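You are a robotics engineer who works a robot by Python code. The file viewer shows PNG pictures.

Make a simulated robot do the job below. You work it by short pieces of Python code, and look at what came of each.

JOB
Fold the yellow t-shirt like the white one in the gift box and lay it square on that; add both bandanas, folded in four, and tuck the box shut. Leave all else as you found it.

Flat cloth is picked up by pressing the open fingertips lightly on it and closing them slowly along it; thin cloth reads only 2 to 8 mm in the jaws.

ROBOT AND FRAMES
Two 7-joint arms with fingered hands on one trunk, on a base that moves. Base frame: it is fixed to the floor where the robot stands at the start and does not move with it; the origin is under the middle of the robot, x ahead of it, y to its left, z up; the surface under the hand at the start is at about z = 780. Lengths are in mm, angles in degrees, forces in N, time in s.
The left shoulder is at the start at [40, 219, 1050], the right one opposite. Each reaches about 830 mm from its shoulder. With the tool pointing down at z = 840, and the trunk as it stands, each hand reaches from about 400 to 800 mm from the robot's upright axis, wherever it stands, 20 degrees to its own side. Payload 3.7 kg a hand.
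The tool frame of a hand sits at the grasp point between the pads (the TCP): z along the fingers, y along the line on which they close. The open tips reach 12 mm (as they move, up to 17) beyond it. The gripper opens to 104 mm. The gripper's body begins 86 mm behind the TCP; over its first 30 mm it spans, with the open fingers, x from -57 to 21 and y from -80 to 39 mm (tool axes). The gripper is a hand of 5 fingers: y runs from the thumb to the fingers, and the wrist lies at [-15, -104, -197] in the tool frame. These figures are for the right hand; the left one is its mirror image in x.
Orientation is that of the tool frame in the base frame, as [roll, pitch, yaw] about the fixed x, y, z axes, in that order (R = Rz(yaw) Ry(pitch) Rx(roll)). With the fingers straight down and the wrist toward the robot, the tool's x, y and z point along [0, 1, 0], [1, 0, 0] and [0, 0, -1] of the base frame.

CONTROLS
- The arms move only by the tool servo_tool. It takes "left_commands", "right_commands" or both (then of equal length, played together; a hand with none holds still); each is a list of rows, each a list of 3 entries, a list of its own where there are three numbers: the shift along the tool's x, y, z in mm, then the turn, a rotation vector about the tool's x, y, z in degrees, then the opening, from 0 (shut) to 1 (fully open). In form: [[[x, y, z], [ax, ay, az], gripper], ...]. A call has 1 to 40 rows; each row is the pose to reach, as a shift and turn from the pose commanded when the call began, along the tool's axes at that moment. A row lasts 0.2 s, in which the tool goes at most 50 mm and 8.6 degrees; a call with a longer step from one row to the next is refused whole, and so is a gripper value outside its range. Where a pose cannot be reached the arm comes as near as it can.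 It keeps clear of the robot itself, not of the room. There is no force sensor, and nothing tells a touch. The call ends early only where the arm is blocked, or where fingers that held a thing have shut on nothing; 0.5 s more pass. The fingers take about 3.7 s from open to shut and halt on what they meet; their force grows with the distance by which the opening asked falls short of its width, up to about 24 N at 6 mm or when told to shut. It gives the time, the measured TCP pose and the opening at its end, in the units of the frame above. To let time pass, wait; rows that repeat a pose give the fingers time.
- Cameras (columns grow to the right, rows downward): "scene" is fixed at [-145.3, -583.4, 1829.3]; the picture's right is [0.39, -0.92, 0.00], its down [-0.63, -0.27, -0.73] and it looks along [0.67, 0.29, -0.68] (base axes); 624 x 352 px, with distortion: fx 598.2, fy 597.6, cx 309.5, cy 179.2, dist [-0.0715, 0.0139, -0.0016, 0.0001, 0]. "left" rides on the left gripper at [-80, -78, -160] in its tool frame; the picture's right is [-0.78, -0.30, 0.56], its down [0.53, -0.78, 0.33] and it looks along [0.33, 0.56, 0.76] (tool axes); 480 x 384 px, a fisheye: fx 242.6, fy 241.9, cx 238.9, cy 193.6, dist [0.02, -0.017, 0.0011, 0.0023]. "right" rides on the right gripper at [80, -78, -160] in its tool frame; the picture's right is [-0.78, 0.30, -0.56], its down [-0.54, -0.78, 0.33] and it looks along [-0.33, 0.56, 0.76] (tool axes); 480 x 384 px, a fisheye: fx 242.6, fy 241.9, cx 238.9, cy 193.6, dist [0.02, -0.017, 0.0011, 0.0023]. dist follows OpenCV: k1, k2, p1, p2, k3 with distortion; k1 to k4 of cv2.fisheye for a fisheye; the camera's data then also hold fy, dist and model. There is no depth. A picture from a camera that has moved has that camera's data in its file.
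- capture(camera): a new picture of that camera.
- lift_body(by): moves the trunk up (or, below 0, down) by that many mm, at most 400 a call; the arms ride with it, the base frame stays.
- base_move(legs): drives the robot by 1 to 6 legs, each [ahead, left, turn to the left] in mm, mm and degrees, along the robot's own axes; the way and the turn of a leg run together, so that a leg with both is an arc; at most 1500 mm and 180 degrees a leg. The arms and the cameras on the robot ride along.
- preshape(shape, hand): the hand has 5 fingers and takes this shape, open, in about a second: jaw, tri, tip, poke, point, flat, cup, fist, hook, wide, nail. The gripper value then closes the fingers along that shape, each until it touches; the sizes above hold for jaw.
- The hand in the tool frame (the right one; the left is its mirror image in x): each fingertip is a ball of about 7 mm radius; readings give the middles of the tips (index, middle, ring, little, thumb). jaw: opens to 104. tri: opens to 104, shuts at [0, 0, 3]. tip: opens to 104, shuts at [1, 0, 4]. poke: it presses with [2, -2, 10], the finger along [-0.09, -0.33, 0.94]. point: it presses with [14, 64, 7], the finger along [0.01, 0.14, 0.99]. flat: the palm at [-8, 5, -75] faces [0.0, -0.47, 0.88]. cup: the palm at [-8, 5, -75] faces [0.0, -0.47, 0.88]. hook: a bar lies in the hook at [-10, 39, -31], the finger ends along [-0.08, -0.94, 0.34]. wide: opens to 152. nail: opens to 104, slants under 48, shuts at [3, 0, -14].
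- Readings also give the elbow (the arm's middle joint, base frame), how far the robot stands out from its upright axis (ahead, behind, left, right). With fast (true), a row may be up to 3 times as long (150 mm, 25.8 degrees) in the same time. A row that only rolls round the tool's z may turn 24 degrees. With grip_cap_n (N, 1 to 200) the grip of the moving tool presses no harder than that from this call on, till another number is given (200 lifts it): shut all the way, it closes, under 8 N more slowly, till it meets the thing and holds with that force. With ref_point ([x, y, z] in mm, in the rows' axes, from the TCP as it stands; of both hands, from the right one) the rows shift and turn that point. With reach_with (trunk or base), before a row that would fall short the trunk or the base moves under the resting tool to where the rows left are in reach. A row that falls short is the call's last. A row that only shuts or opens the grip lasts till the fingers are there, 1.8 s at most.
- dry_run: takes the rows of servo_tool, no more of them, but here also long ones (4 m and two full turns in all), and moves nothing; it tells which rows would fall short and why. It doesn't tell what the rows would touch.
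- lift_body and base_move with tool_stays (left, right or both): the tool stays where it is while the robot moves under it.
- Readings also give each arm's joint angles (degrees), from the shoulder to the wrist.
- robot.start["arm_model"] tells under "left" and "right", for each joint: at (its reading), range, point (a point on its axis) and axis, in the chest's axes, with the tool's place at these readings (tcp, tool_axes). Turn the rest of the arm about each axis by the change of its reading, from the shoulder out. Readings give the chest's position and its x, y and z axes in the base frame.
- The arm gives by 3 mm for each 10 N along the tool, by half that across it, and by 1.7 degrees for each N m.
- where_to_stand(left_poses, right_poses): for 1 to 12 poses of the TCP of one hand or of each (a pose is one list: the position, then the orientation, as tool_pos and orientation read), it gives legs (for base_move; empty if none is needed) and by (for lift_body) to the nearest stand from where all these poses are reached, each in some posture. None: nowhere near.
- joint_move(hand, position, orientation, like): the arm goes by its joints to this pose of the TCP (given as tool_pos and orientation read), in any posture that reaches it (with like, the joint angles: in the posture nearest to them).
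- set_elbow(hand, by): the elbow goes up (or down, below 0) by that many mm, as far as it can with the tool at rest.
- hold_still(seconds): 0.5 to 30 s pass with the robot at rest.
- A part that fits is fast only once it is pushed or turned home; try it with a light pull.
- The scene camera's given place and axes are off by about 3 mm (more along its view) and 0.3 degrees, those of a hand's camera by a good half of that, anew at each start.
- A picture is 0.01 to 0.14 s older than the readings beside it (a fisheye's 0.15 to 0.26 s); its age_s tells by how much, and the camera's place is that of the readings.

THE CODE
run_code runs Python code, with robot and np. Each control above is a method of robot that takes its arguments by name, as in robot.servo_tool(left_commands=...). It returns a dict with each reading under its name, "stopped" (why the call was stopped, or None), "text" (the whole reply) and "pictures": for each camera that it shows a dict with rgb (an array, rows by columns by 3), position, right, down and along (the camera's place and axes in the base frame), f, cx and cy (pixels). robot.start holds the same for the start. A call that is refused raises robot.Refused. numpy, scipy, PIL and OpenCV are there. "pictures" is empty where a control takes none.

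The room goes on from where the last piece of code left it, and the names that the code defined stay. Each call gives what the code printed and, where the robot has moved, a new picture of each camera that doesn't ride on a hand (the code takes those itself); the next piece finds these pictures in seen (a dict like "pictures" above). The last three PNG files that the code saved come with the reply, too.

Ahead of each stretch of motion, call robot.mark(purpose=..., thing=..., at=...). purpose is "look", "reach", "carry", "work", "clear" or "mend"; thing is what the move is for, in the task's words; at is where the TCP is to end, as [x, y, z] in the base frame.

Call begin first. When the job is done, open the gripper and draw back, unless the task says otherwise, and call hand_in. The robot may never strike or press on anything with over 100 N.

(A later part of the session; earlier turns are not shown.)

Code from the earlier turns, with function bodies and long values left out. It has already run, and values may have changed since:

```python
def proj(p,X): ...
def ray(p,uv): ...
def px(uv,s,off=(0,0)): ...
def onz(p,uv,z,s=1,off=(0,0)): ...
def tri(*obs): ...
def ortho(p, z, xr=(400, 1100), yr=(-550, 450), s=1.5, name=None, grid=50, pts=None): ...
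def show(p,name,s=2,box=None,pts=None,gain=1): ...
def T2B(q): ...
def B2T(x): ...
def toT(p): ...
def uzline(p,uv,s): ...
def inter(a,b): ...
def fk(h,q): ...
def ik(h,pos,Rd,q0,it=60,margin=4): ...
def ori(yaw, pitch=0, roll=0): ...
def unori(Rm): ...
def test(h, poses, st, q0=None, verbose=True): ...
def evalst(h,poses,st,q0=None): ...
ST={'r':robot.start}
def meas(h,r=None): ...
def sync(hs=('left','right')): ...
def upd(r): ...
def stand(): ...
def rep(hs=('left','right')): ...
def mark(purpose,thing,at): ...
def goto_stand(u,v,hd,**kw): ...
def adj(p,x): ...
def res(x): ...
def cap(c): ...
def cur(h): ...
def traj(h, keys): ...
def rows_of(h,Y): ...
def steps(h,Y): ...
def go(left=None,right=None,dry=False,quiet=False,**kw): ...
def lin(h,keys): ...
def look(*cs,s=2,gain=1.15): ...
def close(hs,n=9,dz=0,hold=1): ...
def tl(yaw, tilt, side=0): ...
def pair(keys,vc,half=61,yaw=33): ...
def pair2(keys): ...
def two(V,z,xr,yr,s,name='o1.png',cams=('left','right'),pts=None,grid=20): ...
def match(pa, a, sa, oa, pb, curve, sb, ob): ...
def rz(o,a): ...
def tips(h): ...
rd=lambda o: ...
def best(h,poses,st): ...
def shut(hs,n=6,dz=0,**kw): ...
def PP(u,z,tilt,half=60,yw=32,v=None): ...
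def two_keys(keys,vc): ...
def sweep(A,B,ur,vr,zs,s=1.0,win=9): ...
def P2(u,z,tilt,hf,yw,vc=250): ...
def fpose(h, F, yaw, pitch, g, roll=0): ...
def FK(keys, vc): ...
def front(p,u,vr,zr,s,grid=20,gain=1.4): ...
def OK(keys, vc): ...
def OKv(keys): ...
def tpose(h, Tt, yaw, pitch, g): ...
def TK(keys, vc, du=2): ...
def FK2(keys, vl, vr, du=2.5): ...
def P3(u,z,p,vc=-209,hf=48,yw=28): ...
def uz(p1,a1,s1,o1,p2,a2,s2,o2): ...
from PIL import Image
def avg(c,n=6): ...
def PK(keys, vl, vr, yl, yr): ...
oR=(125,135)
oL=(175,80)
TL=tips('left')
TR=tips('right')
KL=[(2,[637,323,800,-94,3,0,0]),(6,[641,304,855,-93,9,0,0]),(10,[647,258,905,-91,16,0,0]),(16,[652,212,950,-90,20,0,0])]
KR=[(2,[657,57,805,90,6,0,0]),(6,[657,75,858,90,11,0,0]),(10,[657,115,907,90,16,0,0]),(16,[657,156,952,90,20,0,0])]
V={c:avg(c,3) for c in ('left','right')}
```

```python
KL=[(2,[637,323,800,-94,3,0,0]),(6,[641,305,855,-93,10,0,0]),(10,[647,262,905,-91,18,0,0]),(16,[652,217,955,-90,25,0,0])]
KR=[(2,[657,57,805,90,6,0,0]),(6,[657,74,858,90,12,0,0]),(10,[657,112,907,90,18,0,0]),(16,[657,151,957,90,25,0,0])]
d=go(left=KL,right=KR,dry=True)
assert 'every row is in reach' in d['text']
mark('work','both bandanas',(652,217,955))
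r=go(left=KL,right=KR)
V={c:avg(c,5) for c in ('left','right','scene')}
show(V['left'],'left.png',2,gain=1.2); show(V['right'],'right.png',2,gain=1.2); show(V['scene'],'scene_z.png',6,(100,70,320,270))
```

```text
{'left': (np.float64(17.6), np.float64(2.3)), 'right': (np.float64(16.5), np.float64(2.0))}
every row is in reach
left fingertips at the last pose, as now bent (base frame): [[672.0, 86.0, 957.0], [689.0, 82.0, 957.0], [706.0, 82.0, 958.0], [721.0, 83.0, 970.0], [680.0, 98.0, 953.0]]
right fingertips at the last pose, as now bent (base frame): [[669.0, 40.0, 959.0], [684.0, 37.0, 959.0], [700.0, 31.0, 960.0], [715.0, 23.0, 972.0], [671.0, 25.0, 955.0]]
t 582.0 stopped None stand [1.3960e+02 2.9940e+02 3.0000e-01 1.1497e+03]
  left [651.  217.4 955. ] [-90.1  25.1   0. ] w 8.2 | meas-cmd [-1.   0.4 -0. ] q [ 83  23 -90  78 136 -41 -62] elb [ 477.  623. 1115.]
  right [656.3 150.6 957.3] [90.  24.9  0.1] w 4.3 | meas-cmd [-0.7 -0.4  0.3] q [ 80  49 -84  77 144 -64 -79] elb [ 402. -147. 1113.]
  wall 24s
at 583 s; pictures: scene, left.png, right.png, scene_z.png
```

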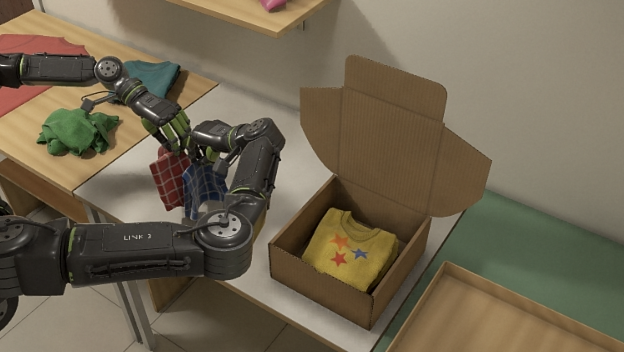

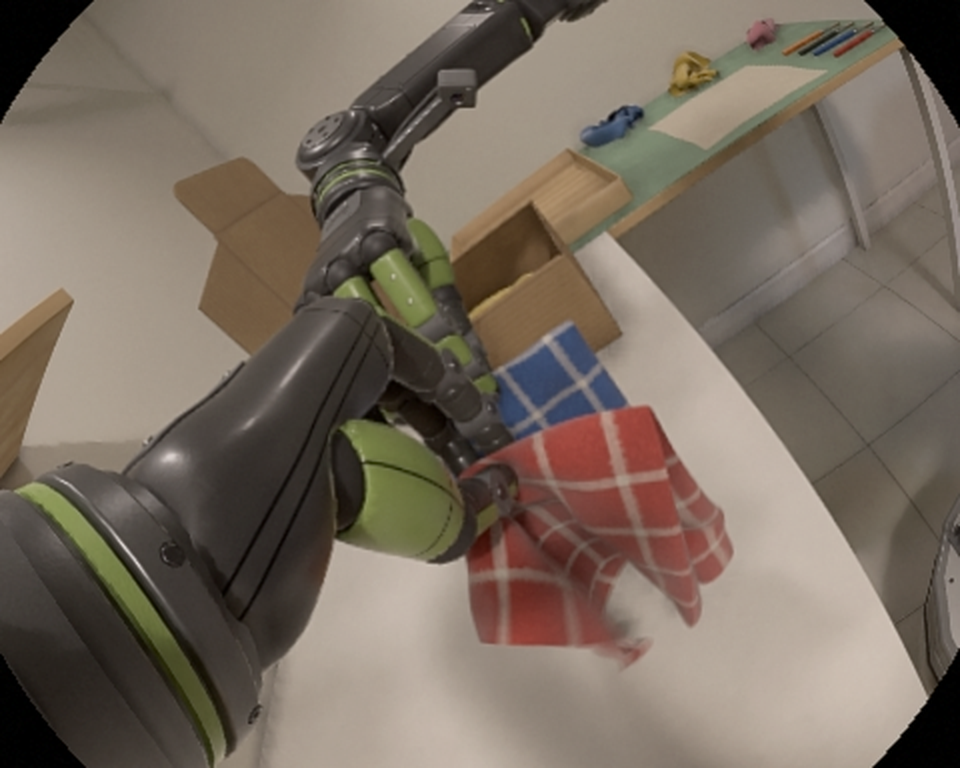

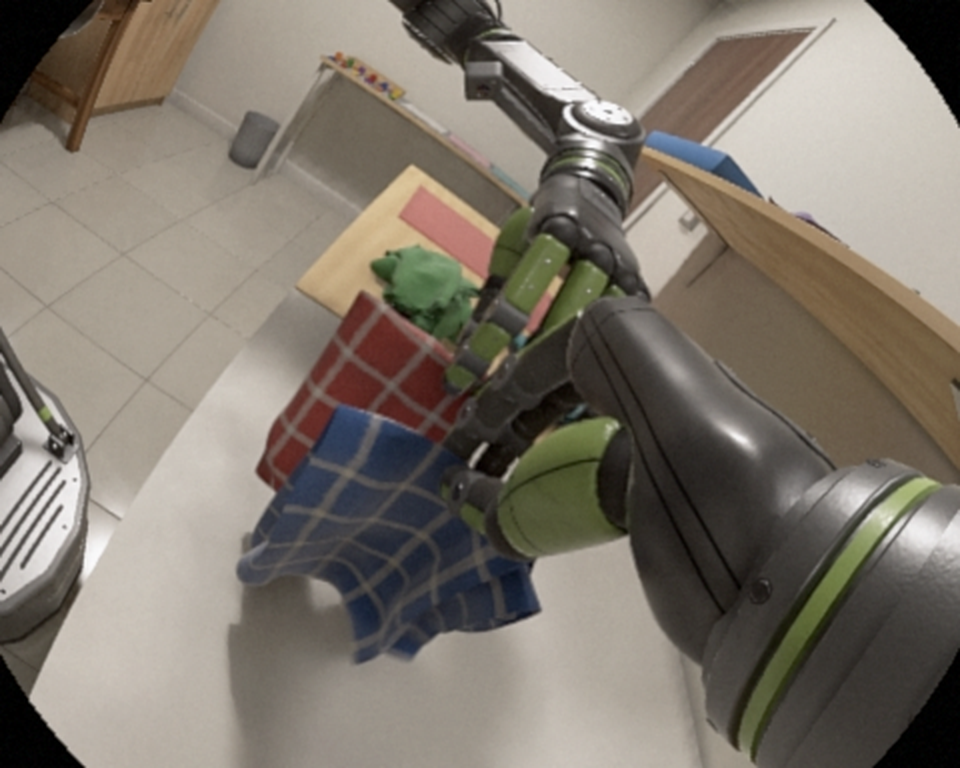

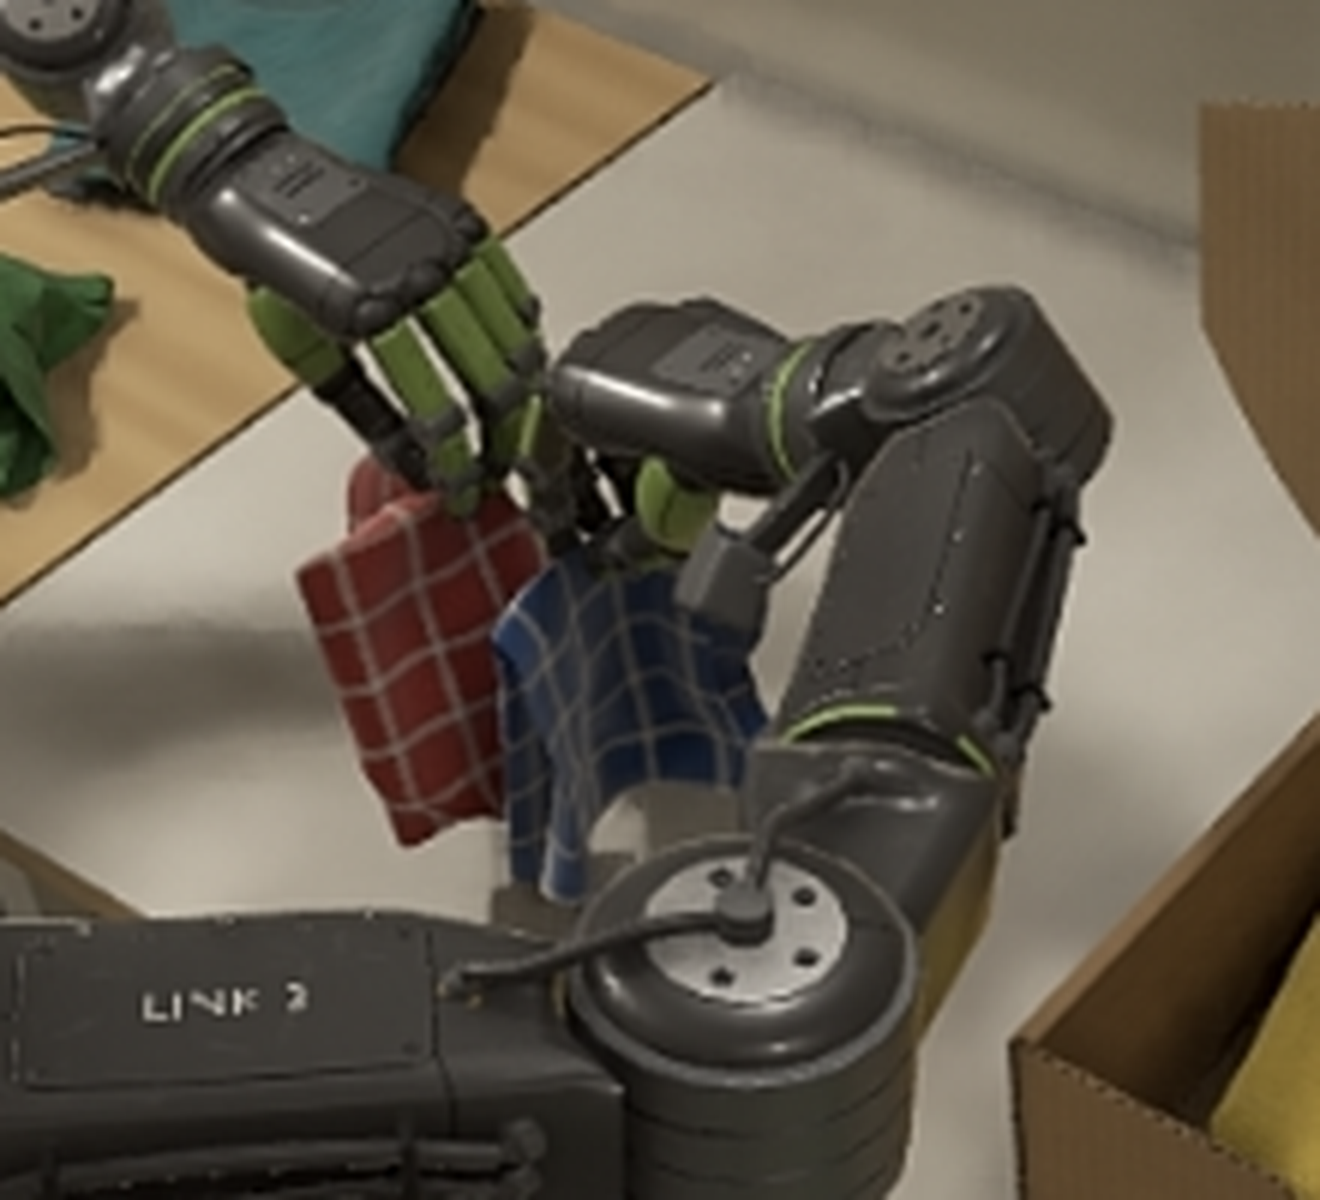

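```python
V={c:avg(c,8) for c in ('left','right','scene')}
show(V['left'],'left.png',7,(215,150,385,350),gain=1.3); show(V['right'],'right.png',7,(100,135,290,345),gain=1.6); show(V['scene'],'scene_z.png',13,(140,130,250,235),gain=1.5)
rep(); print(ST['r']['right_fingertips'], ST['r']['left_fingertips'])
```

```text
t 582.0 stopped None stand [1.3960e+02 2.9940e+02 3.0000e-01 1.1497e+03]
  left [651.  217.4 955. ] [-90.1  25.1   0. ] w 8.2 | meas-cmd [-1.   0.4 -0. ] q [ 83  23 -90  78 136 -41 -62] elb [ 477.  623. 1115.]
  right [656.3 150.6 957.3] [90.  24.9  0.1] w 4.3 | meas-cmd [-0.7 -0.4  0.3] q [ 80  49 -84  77 144 -64 -79] elb [ 402. -147. 1113.]
[[5.8, 9.5, 4.6], [-11.3, 9.1, 4.1], [-27.7, 5.4, 1.5], [-43.0, 5.0, -11.6], [1.5, -5.0, 1.2]] [[-6.9, 10.9, 3.4], [10.8, 9.9, 3.2], [28.2, 6.7, 1.1], [43.2, 9.6, -12.3], [-1.1, -4.8, 0.6]]
at 583 s; pictures: left.png, right.png, scene_z.png
```

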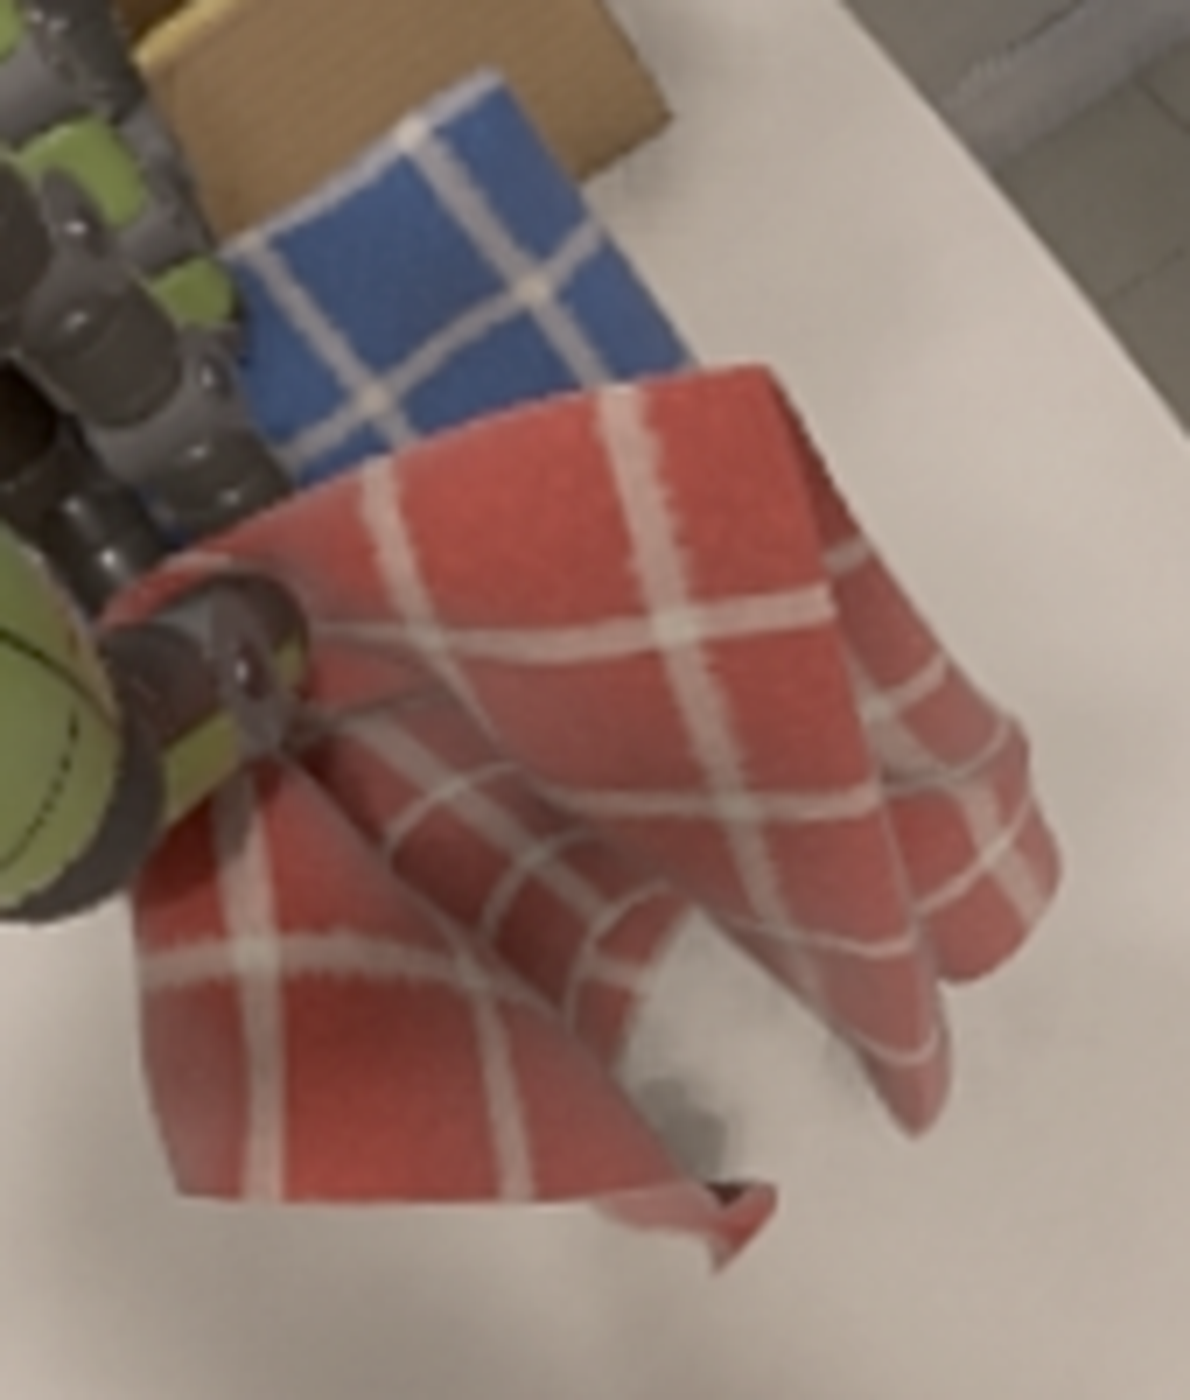

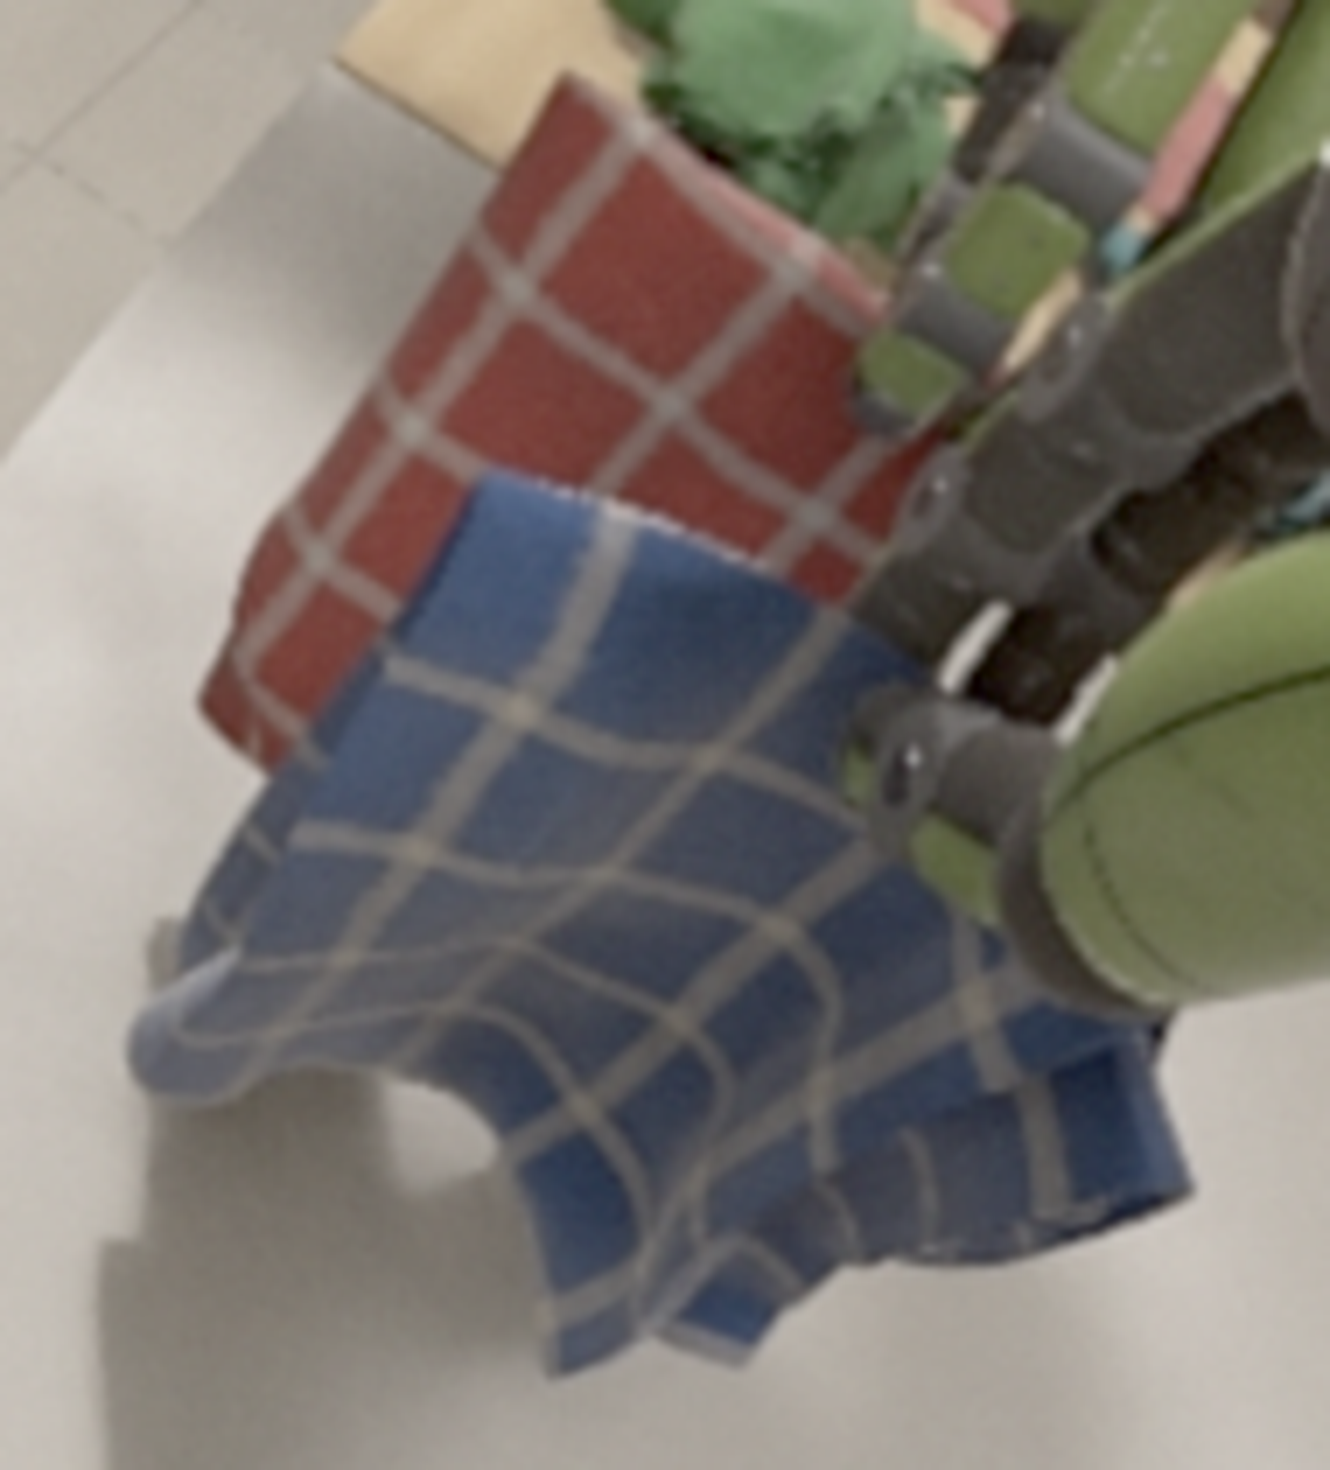

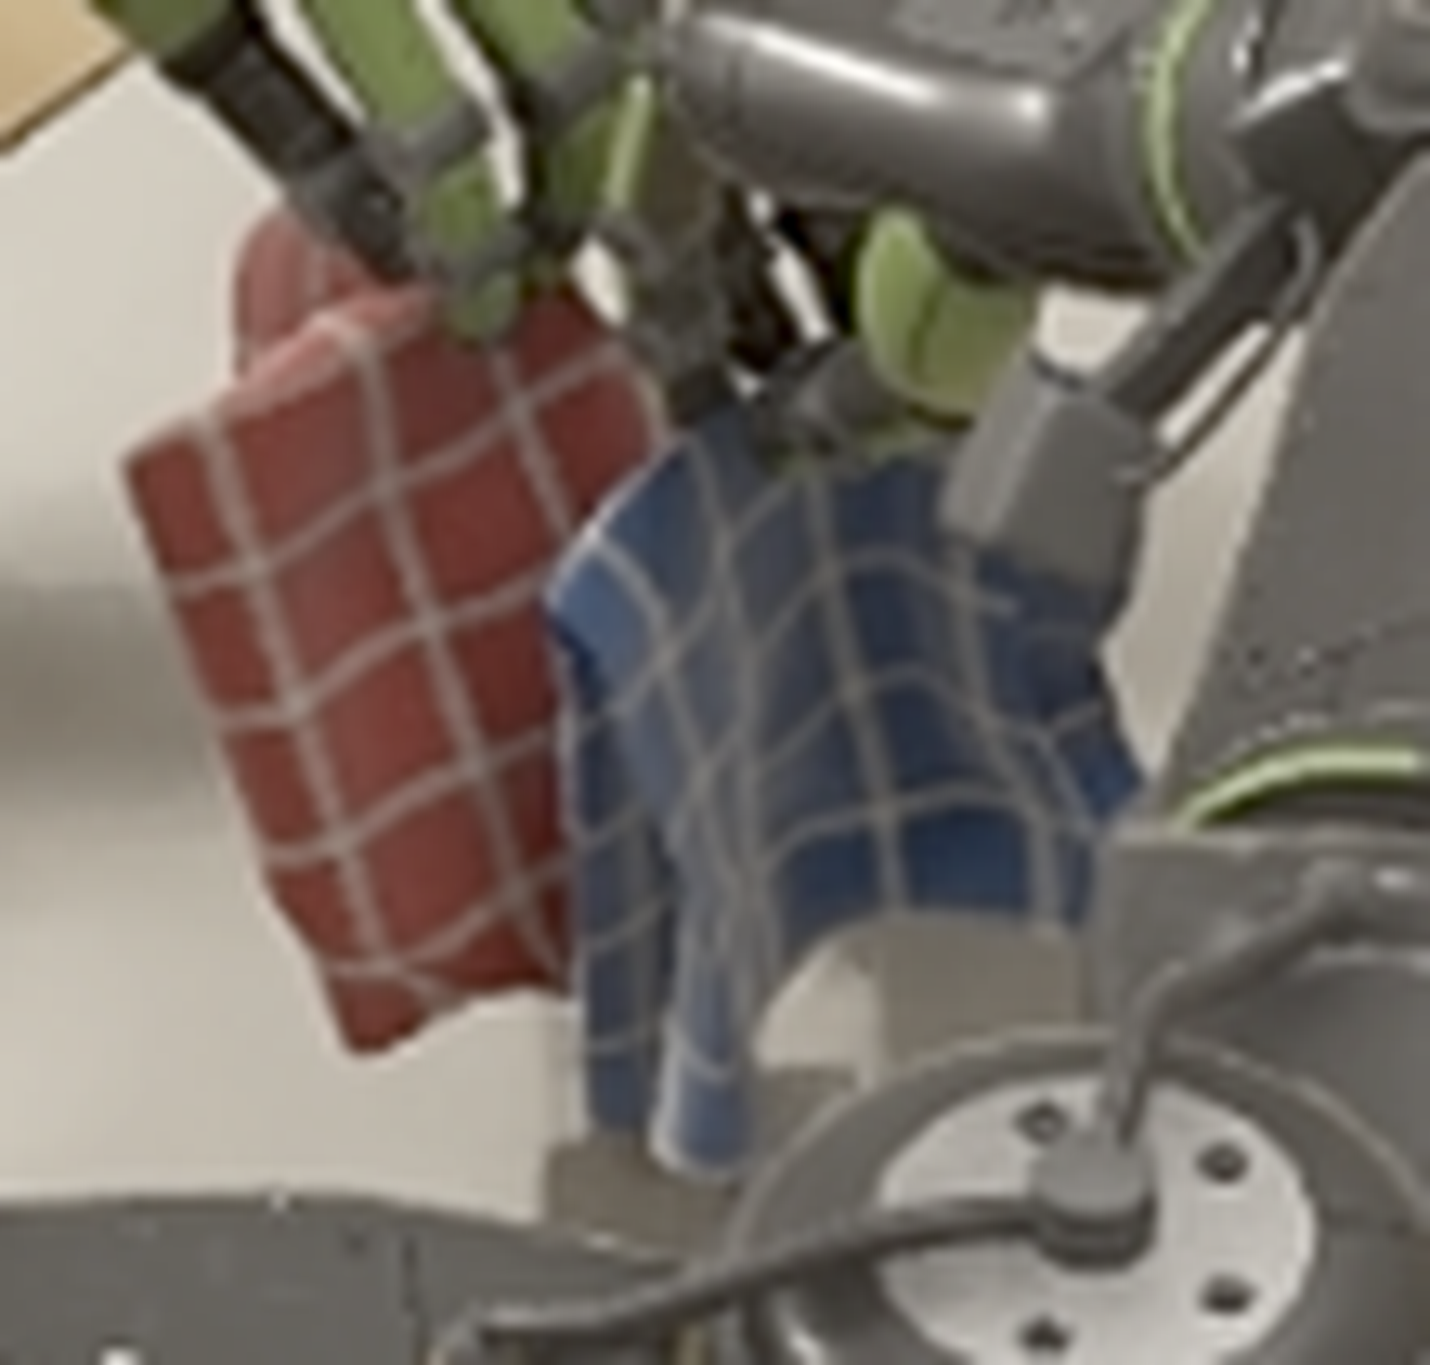

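```python
PL=[[712,-160,1065,-90,25,0],[712,-160,990,-90,25,0],[712,-55,985,-90,25,0],[712,-110,970,-90,0,0],[712,-190,915,-90,-5,0],[712,-255,852,-90,-8,0],[712,-240,950,-80,0,0]]
PR=[[716,-226,1065,90,25,0],[716,-226,990,90,25,0],[716,-133,985,90,5,0],[716,-190,910,90,5,0],[716,-262,842,90,3,0],[700,-290,960,80,5,0]]
for st in [(200,-55,0,1150),(205,-55,-10,1150),(215,-55,-15,1150)]:
    print(st)
    test('left',PL,st,ST['r']['left_joint angles']); test('right',PR,st,ST['r']['right_joint angles'])
```

```text
(200, -55, 0, 1150)
left [712, -160, 1065, -90, 25, 0] err 0.0 [ 94.  18. -87.  74. 136. -47. -51.] elbow [ 545.  247. 1172.] wrist [ 727.   18. 1199.]
left [712, -160, 990, -90, 25, 0] err 0.0 [ 85.  19. -87.  74. 132. -43. -55.] elbow [ 545.  248. 1125.] wrist [ 727.   18. 1124.]
left [712, -55, 985, -90, 25, 0] err 0.0 [ 81.  33. -82.  81. 133. -51. -61.] elbow [ 513.  323. 1112.] wrist [ 727.  123. 1119.]
left [712, -110, 970, -90, 0, 0] err 0.0 [ 95.  15. -96.  72. 119. -58. -41.] elbow [ 549.  228. 1178.] wrist [ 727.   -5. 1167.]
left [712, -190, 915, -90, -5, 0] err 0.0 [ 91.  -3. -99.  56. 115. -57. -39.] elbow [ 555.  133. 1152.] wrist [ 727. -103. 1120.]
left [712, -255, 852, -90, -8, 0] err 19.5 [  83.  -19. -101.   32.  113.  -57.  -44.] elbow [ 530.   47. 1109.] wrist [ 729. -164. 1059.]
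left [712, -240, 950, -80, 0, 0] err 0.0 [ 93.  -6. -97.  56. 111. -51. -24.] elbow [ 552.  113. 1166.] wrist [ 709. -134. 1147.]
right [716, -226, 1065, 90, 25, 0] err 0.0 [ 89.  50. -80.  74. 144. -74. -70.] elbow [ 458. -502. 1153.] wrist [ 731. -404. 1200.]
right [716, -226, 990, 90, 25, 0] err 0.0 [ 80.  50. -79.  74. 142. -70. -77.] elbow [ 455. -503. 1118.] wrist [ 731. -404. 1125.]
right [716, -133, 985, 90, 5, 0] err 0.0 [ 92.  36. -89.  80. 123. -64. -53.] elbow [ 507. -443. 1160.] wrist [ 731. -254. 1172.]
right [716, -190, 910, 90, 5, 0] err 0.0 [ 83.  42. -88.  79. 122. -63. -64.] elbow [ 485. -470. 1121.] wrist [ 731. -311. 1097.]
right [716, -262, 842, 90, 3, 0] err 0.0 [ 75.  46. -88.  72. 122. -65. -76.] elbow [ 465. -487. 1092.] wrist [ 731. -377. 1033.]
right [700, -290, 960, 80, 5, 0] err 0.0 [ 85.  58. -84.  85. 123. -67. -59.] elbow [ 425. -529. 1139.] wrist [ 694. -412. 1147.]
(205, -55, -10, 1150)
left [712, -160, 1065, -90, 25, 0] err 0.0 [ 97.  34. -91.  87. 133. -41. -44.] elbow [ 577.  270. 1181.] wrist [ 727.   18. 1199.]
left [712, -160, 990, -90, 25, 0] err 0.0 [ 87.  35. -90.  88. 130. -36. -49.] elbow [ 578.  271. 1136.] wrist [ 727.   18. 1124.]
left [712, -55, 985, -90, 25, 0] err 0.0 [ 82.  50. -84.  93. 133. -45. -58.] elbow [ 536.  345. 1122.] wrist [ 727.  123. 1119.]
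left [712, -110, 970, -90, 0, 0] err 0.0 [ 98.  31. -99.  86. 116. -53. -32.] elbow [ 583.  250. 1185.] wrist [ 727.   -5. 1167.]
left [712, -190, 915, -90, -5, 0] err 0.0 [  93.   14. -101.   72.  111.  -52.  -28.] elbow [ 599.  158. 1164.] wrist [ 727. -103. 1120.]
left [712, -255, 852, -90, -8, 0] err 0.0 [  85.   -2. -102.   53.  109.  -52.  -32.] elbow [ 587.   72. 1121.] wrist [ 727. -179. 1062.]
left [712, -240, 950, -80, 0, 0] err 0.0 [  96.   10. -100.   72.  105.  -47.  -12.] elbow [ 598.  135. 1178.] wrist [ 709. -134. 1147.]
right [716, -226, 1065, 90, 25, 0] err 0.0 [ 90.  33. -80.  62. 144. -78. -73.] elbow [ 450. -478. 1155.] wrist [ 731. -404. 1200.]
right [716, -226, 990, 90, 25, 0] err 0.0 [ 81.  33. -79.  63. 141. -75. -79.] elbow [ 447. -479. 1115.] wrist [ 731. -404. 1125.]
right [716, -133, 985, 90, 5, 0] err 0.0 [ 92.  21. -89.  69. 126. -67. -58.] elbow [ 489. -419. 1160.] wrist [ 731. -254. 1172.]
right [716, -190, 910, 90, 5, 0] err 0.0 [ 83.  26. -88.  68. 123. -67. -68.] elbow [ 471. -447. 1117.] wrist [ 731. -311. 1097.]
right [716, -262, 842, 90, 3, 0] err 0.0 [ 76.  30. -88.  60. 122. -69. -80.] elbow [ 455. -461. 1085.] wrist [ 731. -377. 1033.]
right [700, -290, 960, 80, 5, 0] err 0.0 [ 86.  42. -84.  76. 123. -70. -62.] elbow [ 418. -512. 1137.] wrist [ 694. -412. 1147.]
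(215, -55, -15, 1150)
left [712, -160, 1065, -90, 25, 0] err 0.0 [ 99.  43. -93.  96. 131. -37. -39.] elbow [ 597.  281. 1187.] wrist [ 727.   18. 1199.]
left [712, -160, 990, -90, 25, 0] err 0.0 [ 89.  43. -93.  96. 128. -32. -45.] elbow [ 599.  281. 1145.] wrist [ 727.   18. 1124.]
left [712, -55, 985, -90, 25, 0] err 0.0 [ 83.  59. -86. 101. 133. -41. -56.] elbow [ 549.  357. 1129.] wrist [ 727.  123. 1119.]
left [712, -110, 970, -90, 0, 0] err 0.0 [  99.   39. -100.   94.  113.  -51.  -27.] elbow [ 605.  261. 1188.] wrist [ 727.   -5. 1167.]
left [712, -190, 915, -90, -5, 0] err 0.0 [  95.   22. -103.   82.  107.  -49.  -21.] elbow [ 626.  168. 1170.] wrist [ 727. -103. 1120.]
left [712, -255, 852, -90, -8, 0] err 0.0 [  87.    7. -104.   64.  105.  -49.  -23.] elbow [ 621.   86. 1130.] wrist [ 727. -179. 1062.]
left [712, -240, 950, -80, 0, 0] err 0.0 [  97.   18. -102.   81.  101.  -45.   -4.] elbow [ 626.  144. 1185.] wrist [ 709. -134. 1147.]
right [716, -226, 1065, 90, 25, 0] err 0.1 [ 90.  26. -80.  58. 144. -80. -74.] elbow [ 448. -469. 1156.] wrist [ 731. -404. 1200.]
right [716, -226, 990, 90, 25, 0] err 0.0 [ 82.  26. -79.  59. 141. -77. -80.] elbow [ 445. -469. 1115.] wrist [ 731. -404. 1125.]
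right [716, -133, 985, 90, 5, 0] err 0.0 [ 92.  14. -89.  65. 126. -68. -60.] elbow [ 483. -411. 1161.] wrist [ 731. -254. 1172.]
right [716, -190, 910, 90, 5, 0] err 0.0 [ 83.  20. -89.  64. 124. -68. -69.] elbow [ 467. -438. 1117.] wrist [ 731. -311. 1097.]
right [716, -262, 842, 90, 3, 0] err 0.0 [ 77.  23. -88.  56. 122. -71. -81.] elbow [ 452. -452. 1084.] wrist [ 731. -377. 1033.]
right [700, -290, 960, 80, 5, 0] err 0.0 [ 86.  35. -84.  72. 123. -71. -63.] elbow [ 415. -505. 1136.] wrist [ 694. -412. 1147.]
at 583 s; pictures: none, as the robot has not moved
```

```python
oR=(100,135);oS=(140,130);oL=(215,150)
print('blue near corner',tri((V['right'],(170,1095),7,oR),(V['scene'],(705,1172),13,oS)))
print('red near corner',tri((V['right'],(200,705),7,oR),(V['scene'],(360,1050),13,oS)))
print('red top near',tri((V['right'],(565,72),7,oR),(V['scene'],(125,462),13,oS),(V['left'],(770,368),7,oL)))
print('blue top near',tri((V['right'],(480,475),7,oR),(V['scene'],(548,595),13,oS),(V['left'],(492,68),7,oL)))
print('blue bottom mid',tri((V['right'],(510,1148),7,oR),(V['scene'],(897,905),13,oS)))
for z in (800,815,830): print(z,'blue far',onz(V['right'],(555,1375),z,7,oR),onz(V['right'],(745,1362),z,7,oR),'red free far',onz(V['left'],(715,1270),z,7,oL),'red free near',onz(V['left'],(915,1135),z,7,oL),'mid',onz(V['left'],(690,905),z,7,oL))
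```

```text
blue near corner (array([613.5, 147.2, 805.5]), [2.1, 2.1])
red near corner (array([589.6, 207.8, 823.9]), [0.1, 0.1])
red top near (array([583.6, 230.6, 956.6]), [0.9, 3.1, 2.5])
blue top near (array([597.6, 147.1, 956.2]), [1.2, 3.7, 2.7])
blue bottom mid (array([666.4, 148.6, 830.6]), [2.3, 2.3])
800 blue far [694.91233316 128.28070729 800.        ] [732.68106256 144.63239982 800.        ] red free far [666.82654293 249.27437278 800.        ] red free near [627.67399291 241.05167502 800.        ] mid [654.00559661 177.74489011 800.        ]
815 blue far [688.28870396 121.84006063 815.        ] [723.9576152  137.28265239 815.        ] red free far [661.45258583 255.28084718 815.        ] red free near [624.5020915  247.52061836 815.        ] mid [649.35272761 187.77439502 815.        ]
830 blue far [681.66507477 115.39941398 830.        ] [715.23416784 129.93290496 830.        ] red free far [656.07862874 261.28732157 830.        ] red free near [621.33019009 253.98956169 830.        ] mid [644.69985861 197.80389994 830.        ]
at 583 s; pictures: none, as the robot has not moved
```

```python
KL=[(9,[662,271,1072,-79,25,0,0])]
KR=[(9,[679,207,1074,101,25,0,0])]
d=go(left=KL,right=KR,dry=True)
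assert 'every row is in reach' in d['text']
mark('carry','both bandanas',(712,-180,1072))
r=go(left=KL,right=KR)
if not r['stopped']:
    r=goto_stand(205,-50,-11); print(r['stopped']); rep()
V={c:avg(c,4) for c in ('left','right','scene')}
show(V['left'],'left.png',2,gain=1.2); show(V['right'],'right.png',2,gain=1.2); show(V['scene'],'scene_z.png',5,(220,50,520,340))
```

```text
{'left': (np.float64(19.5), np.float64(1.7)), 'right': (np.float64(19.9), np.float64(1.7))}
every row is in reach
left fingertips at the last pose, as now bent (base frame): [[693.0, 135.0, 1074.0], [710.0, 136.0, 1074.0], [727.0, 139.0, 1074.0], [742.0, 143.0, 1087.0], [698.0, 150.0, 1070.0]]
right fingertips at the last pose, as now bent (base frame): [[698.0, 90.0, 1075.0], [715.0, 90.0, 1075.0], [732.0, 85.0, 1076.0], [747.0, 81.0, 1088.0], [703.0, 76.0, 1072.0]]
t 584.8 stopped None stand [1.3960e+02 2.9940e+02 3.0000e-01 1.1496e+03]
  left [ 660.9  271.4 1072. ] [-79.   24.9  -0.1] w 8.2 | meas-cmd [-1.1  0.4  0. ] q [ 99  34 -92  88 133 -39 -41] elb [ 453.  676. 1192.]
  right [ 678.9  207.5 1074.4] [100.9  25.    0. ] w 4.3 | meas-cmd [-0.1  0.5  0.4] q [ 89  32 -74  60 140 -82 -71] elb [ 459.  -76. 1150.]
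  wall 11s
None
t 587.7 stopped None stand [ 201.8  -56.9  -12.2 1149.8]
  left [ 704.1 -193.3 1071.5] [-91.1  24.9  -0.1] w 8.2 | meas-cmd [0. 0. 0.] q [ 99  34 -92  88 133 -39 -42] elb [ 585.  247. 1192.]
  right [ 708.3 -260.  1074.1] [88.8 25.1  0. ] w 4.3 | meas-cmd [0. 0. 0.] q [ 89  32 -74  60 140 -82 -71] elb [ 434. -490. 1150.]
at 588 s; pictures: scene, left.png, right.png, scene_z.png
```

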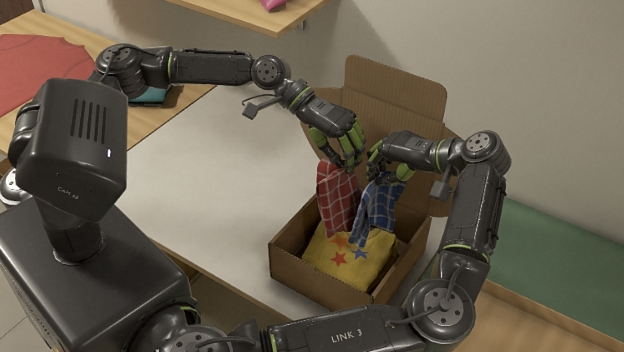

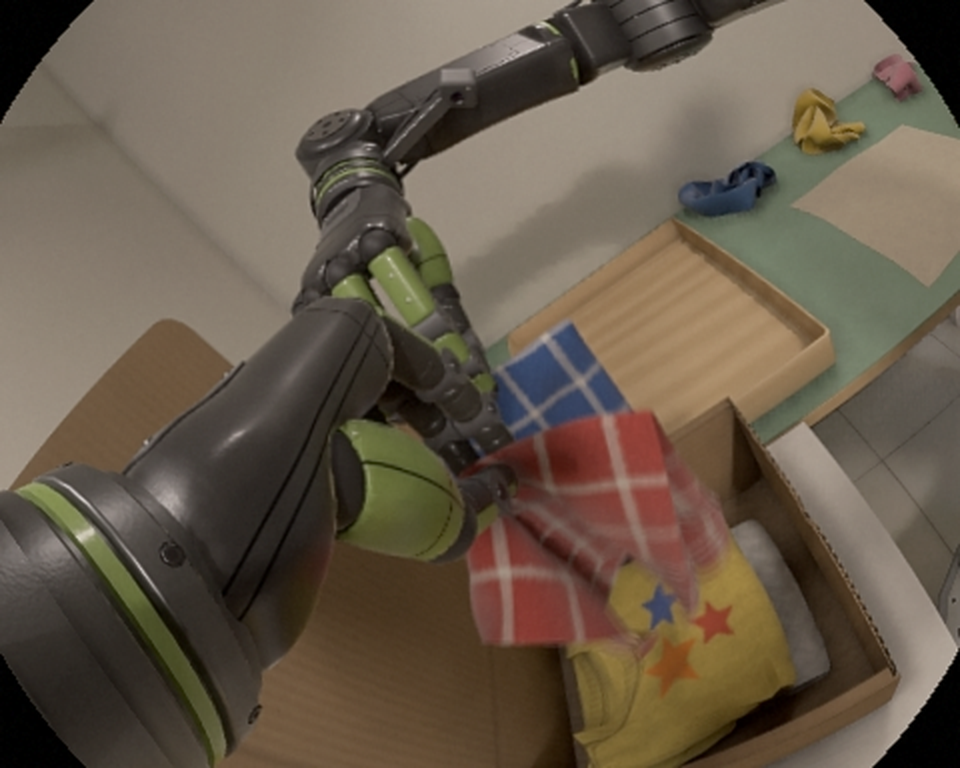

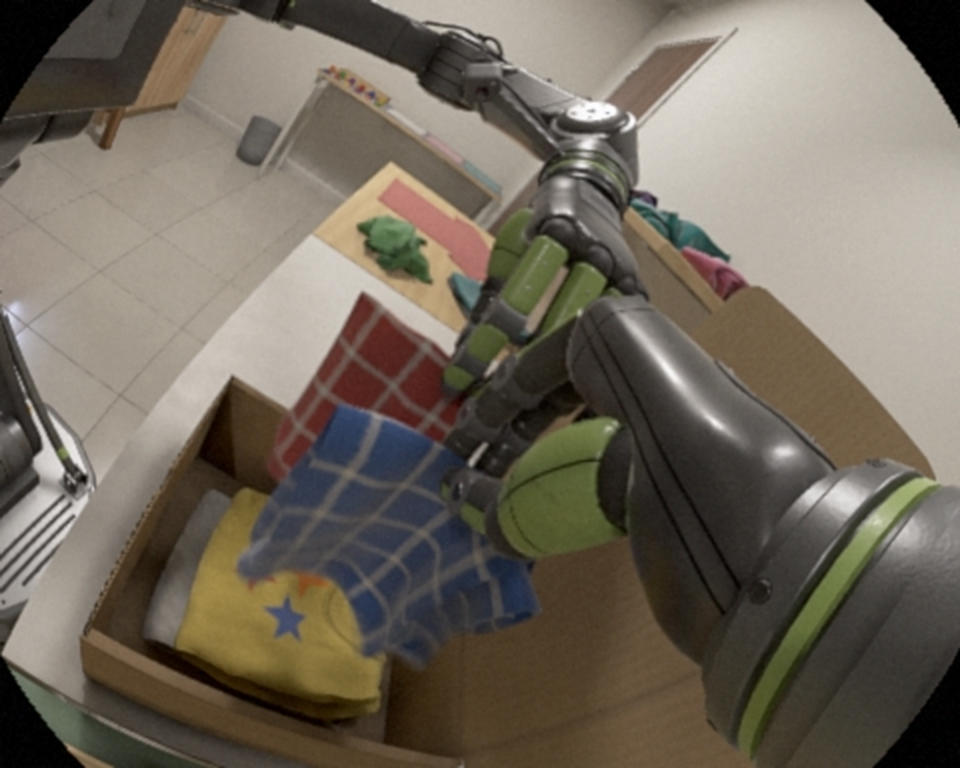

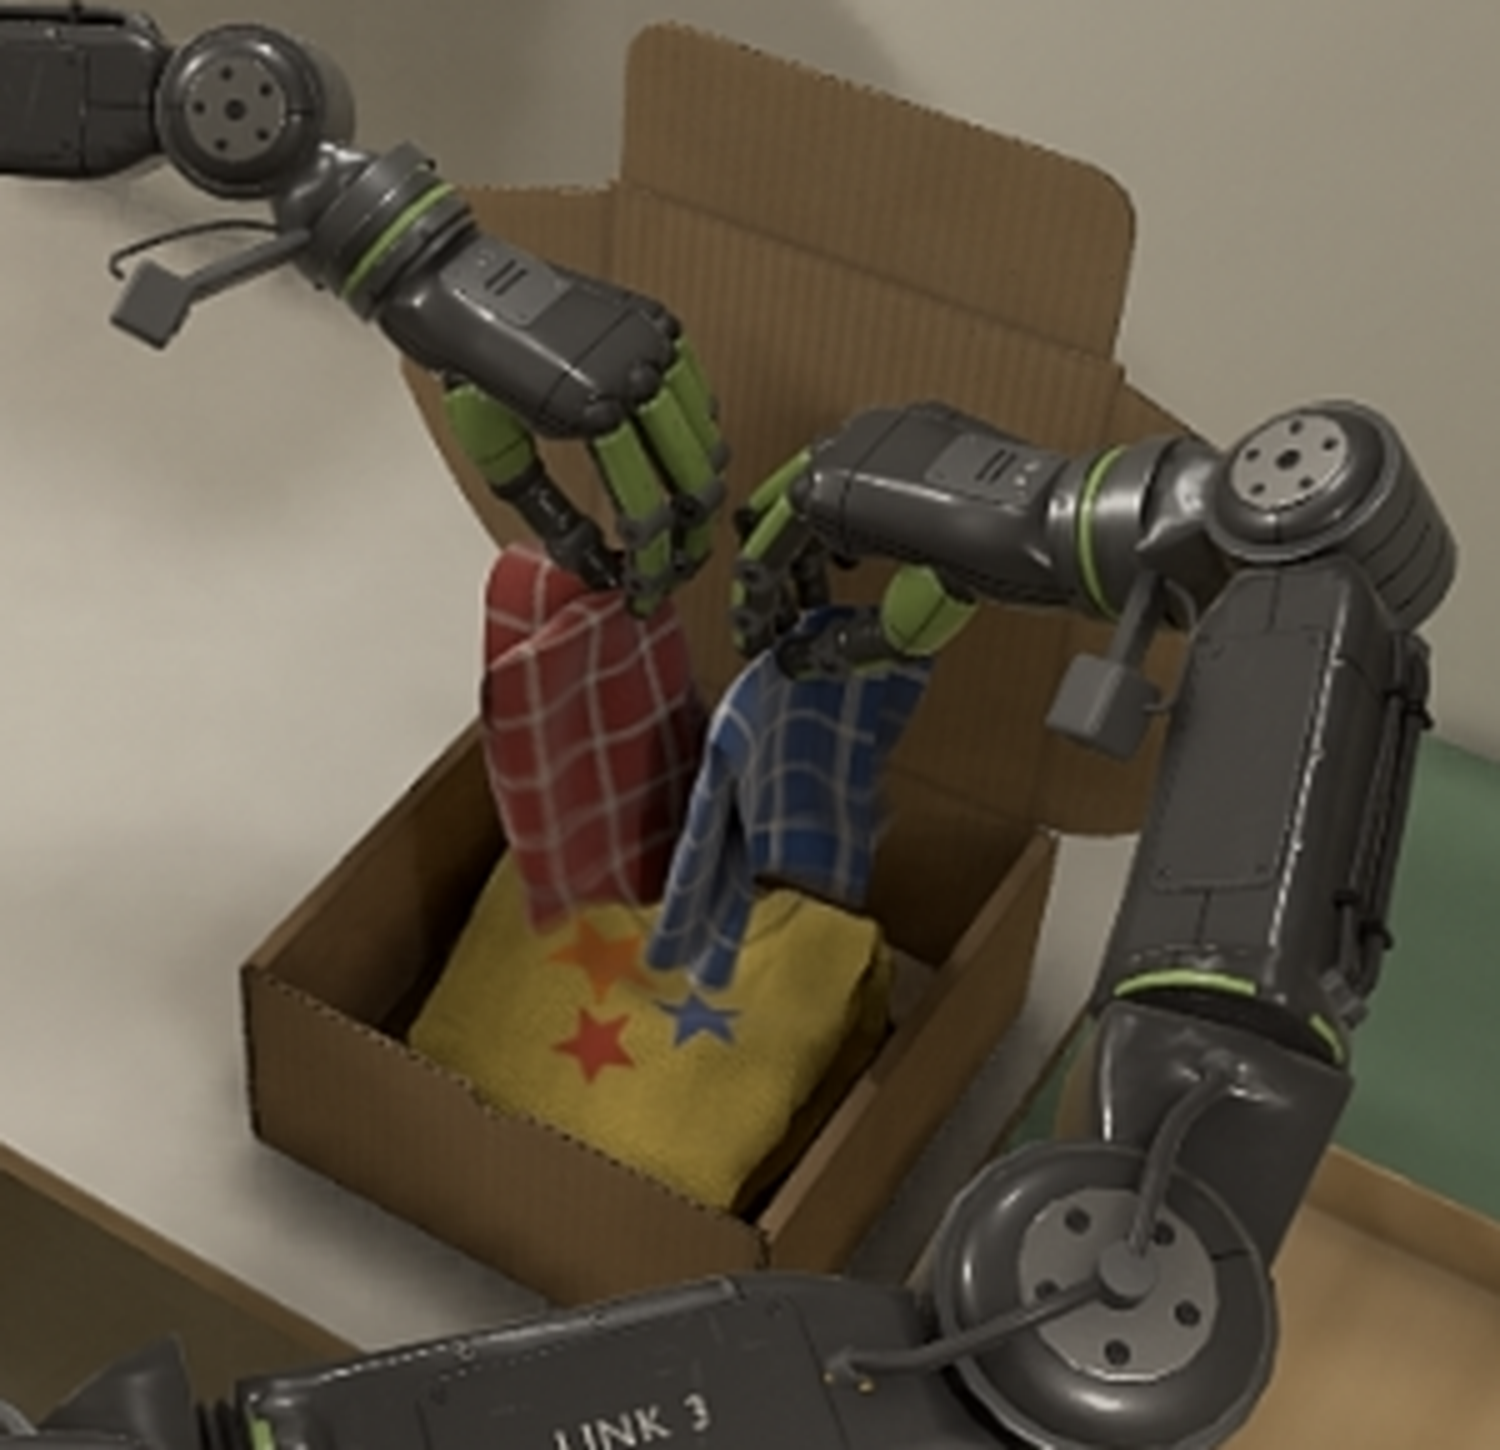

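```python
V={c:avg(c,10) for c in ('left','right','scene')}
def gam(im,g): return np.clip(255*(im/255.)**(1/g),0,255).astype(np.uint8)
A=np.hstack([gam(ortho(V[c],802,(580,860),(-345,-75),3,grid=20),1.5) for c in ('left','right')])
B=np.hstack([gam(ortho(V[c],822,(580,860),(-345,-75),3,grid=20),1.5) for c in ('left','right')])
Image.fromarray(A).save('o1.png'); Image.fromarray(B).save('o2.png')
show(V['right'],'right.png',7,(30,180,240,384),gain=1.6)
```

```text
at 591 s; pictures: o1.png, o2.png, right.png
```

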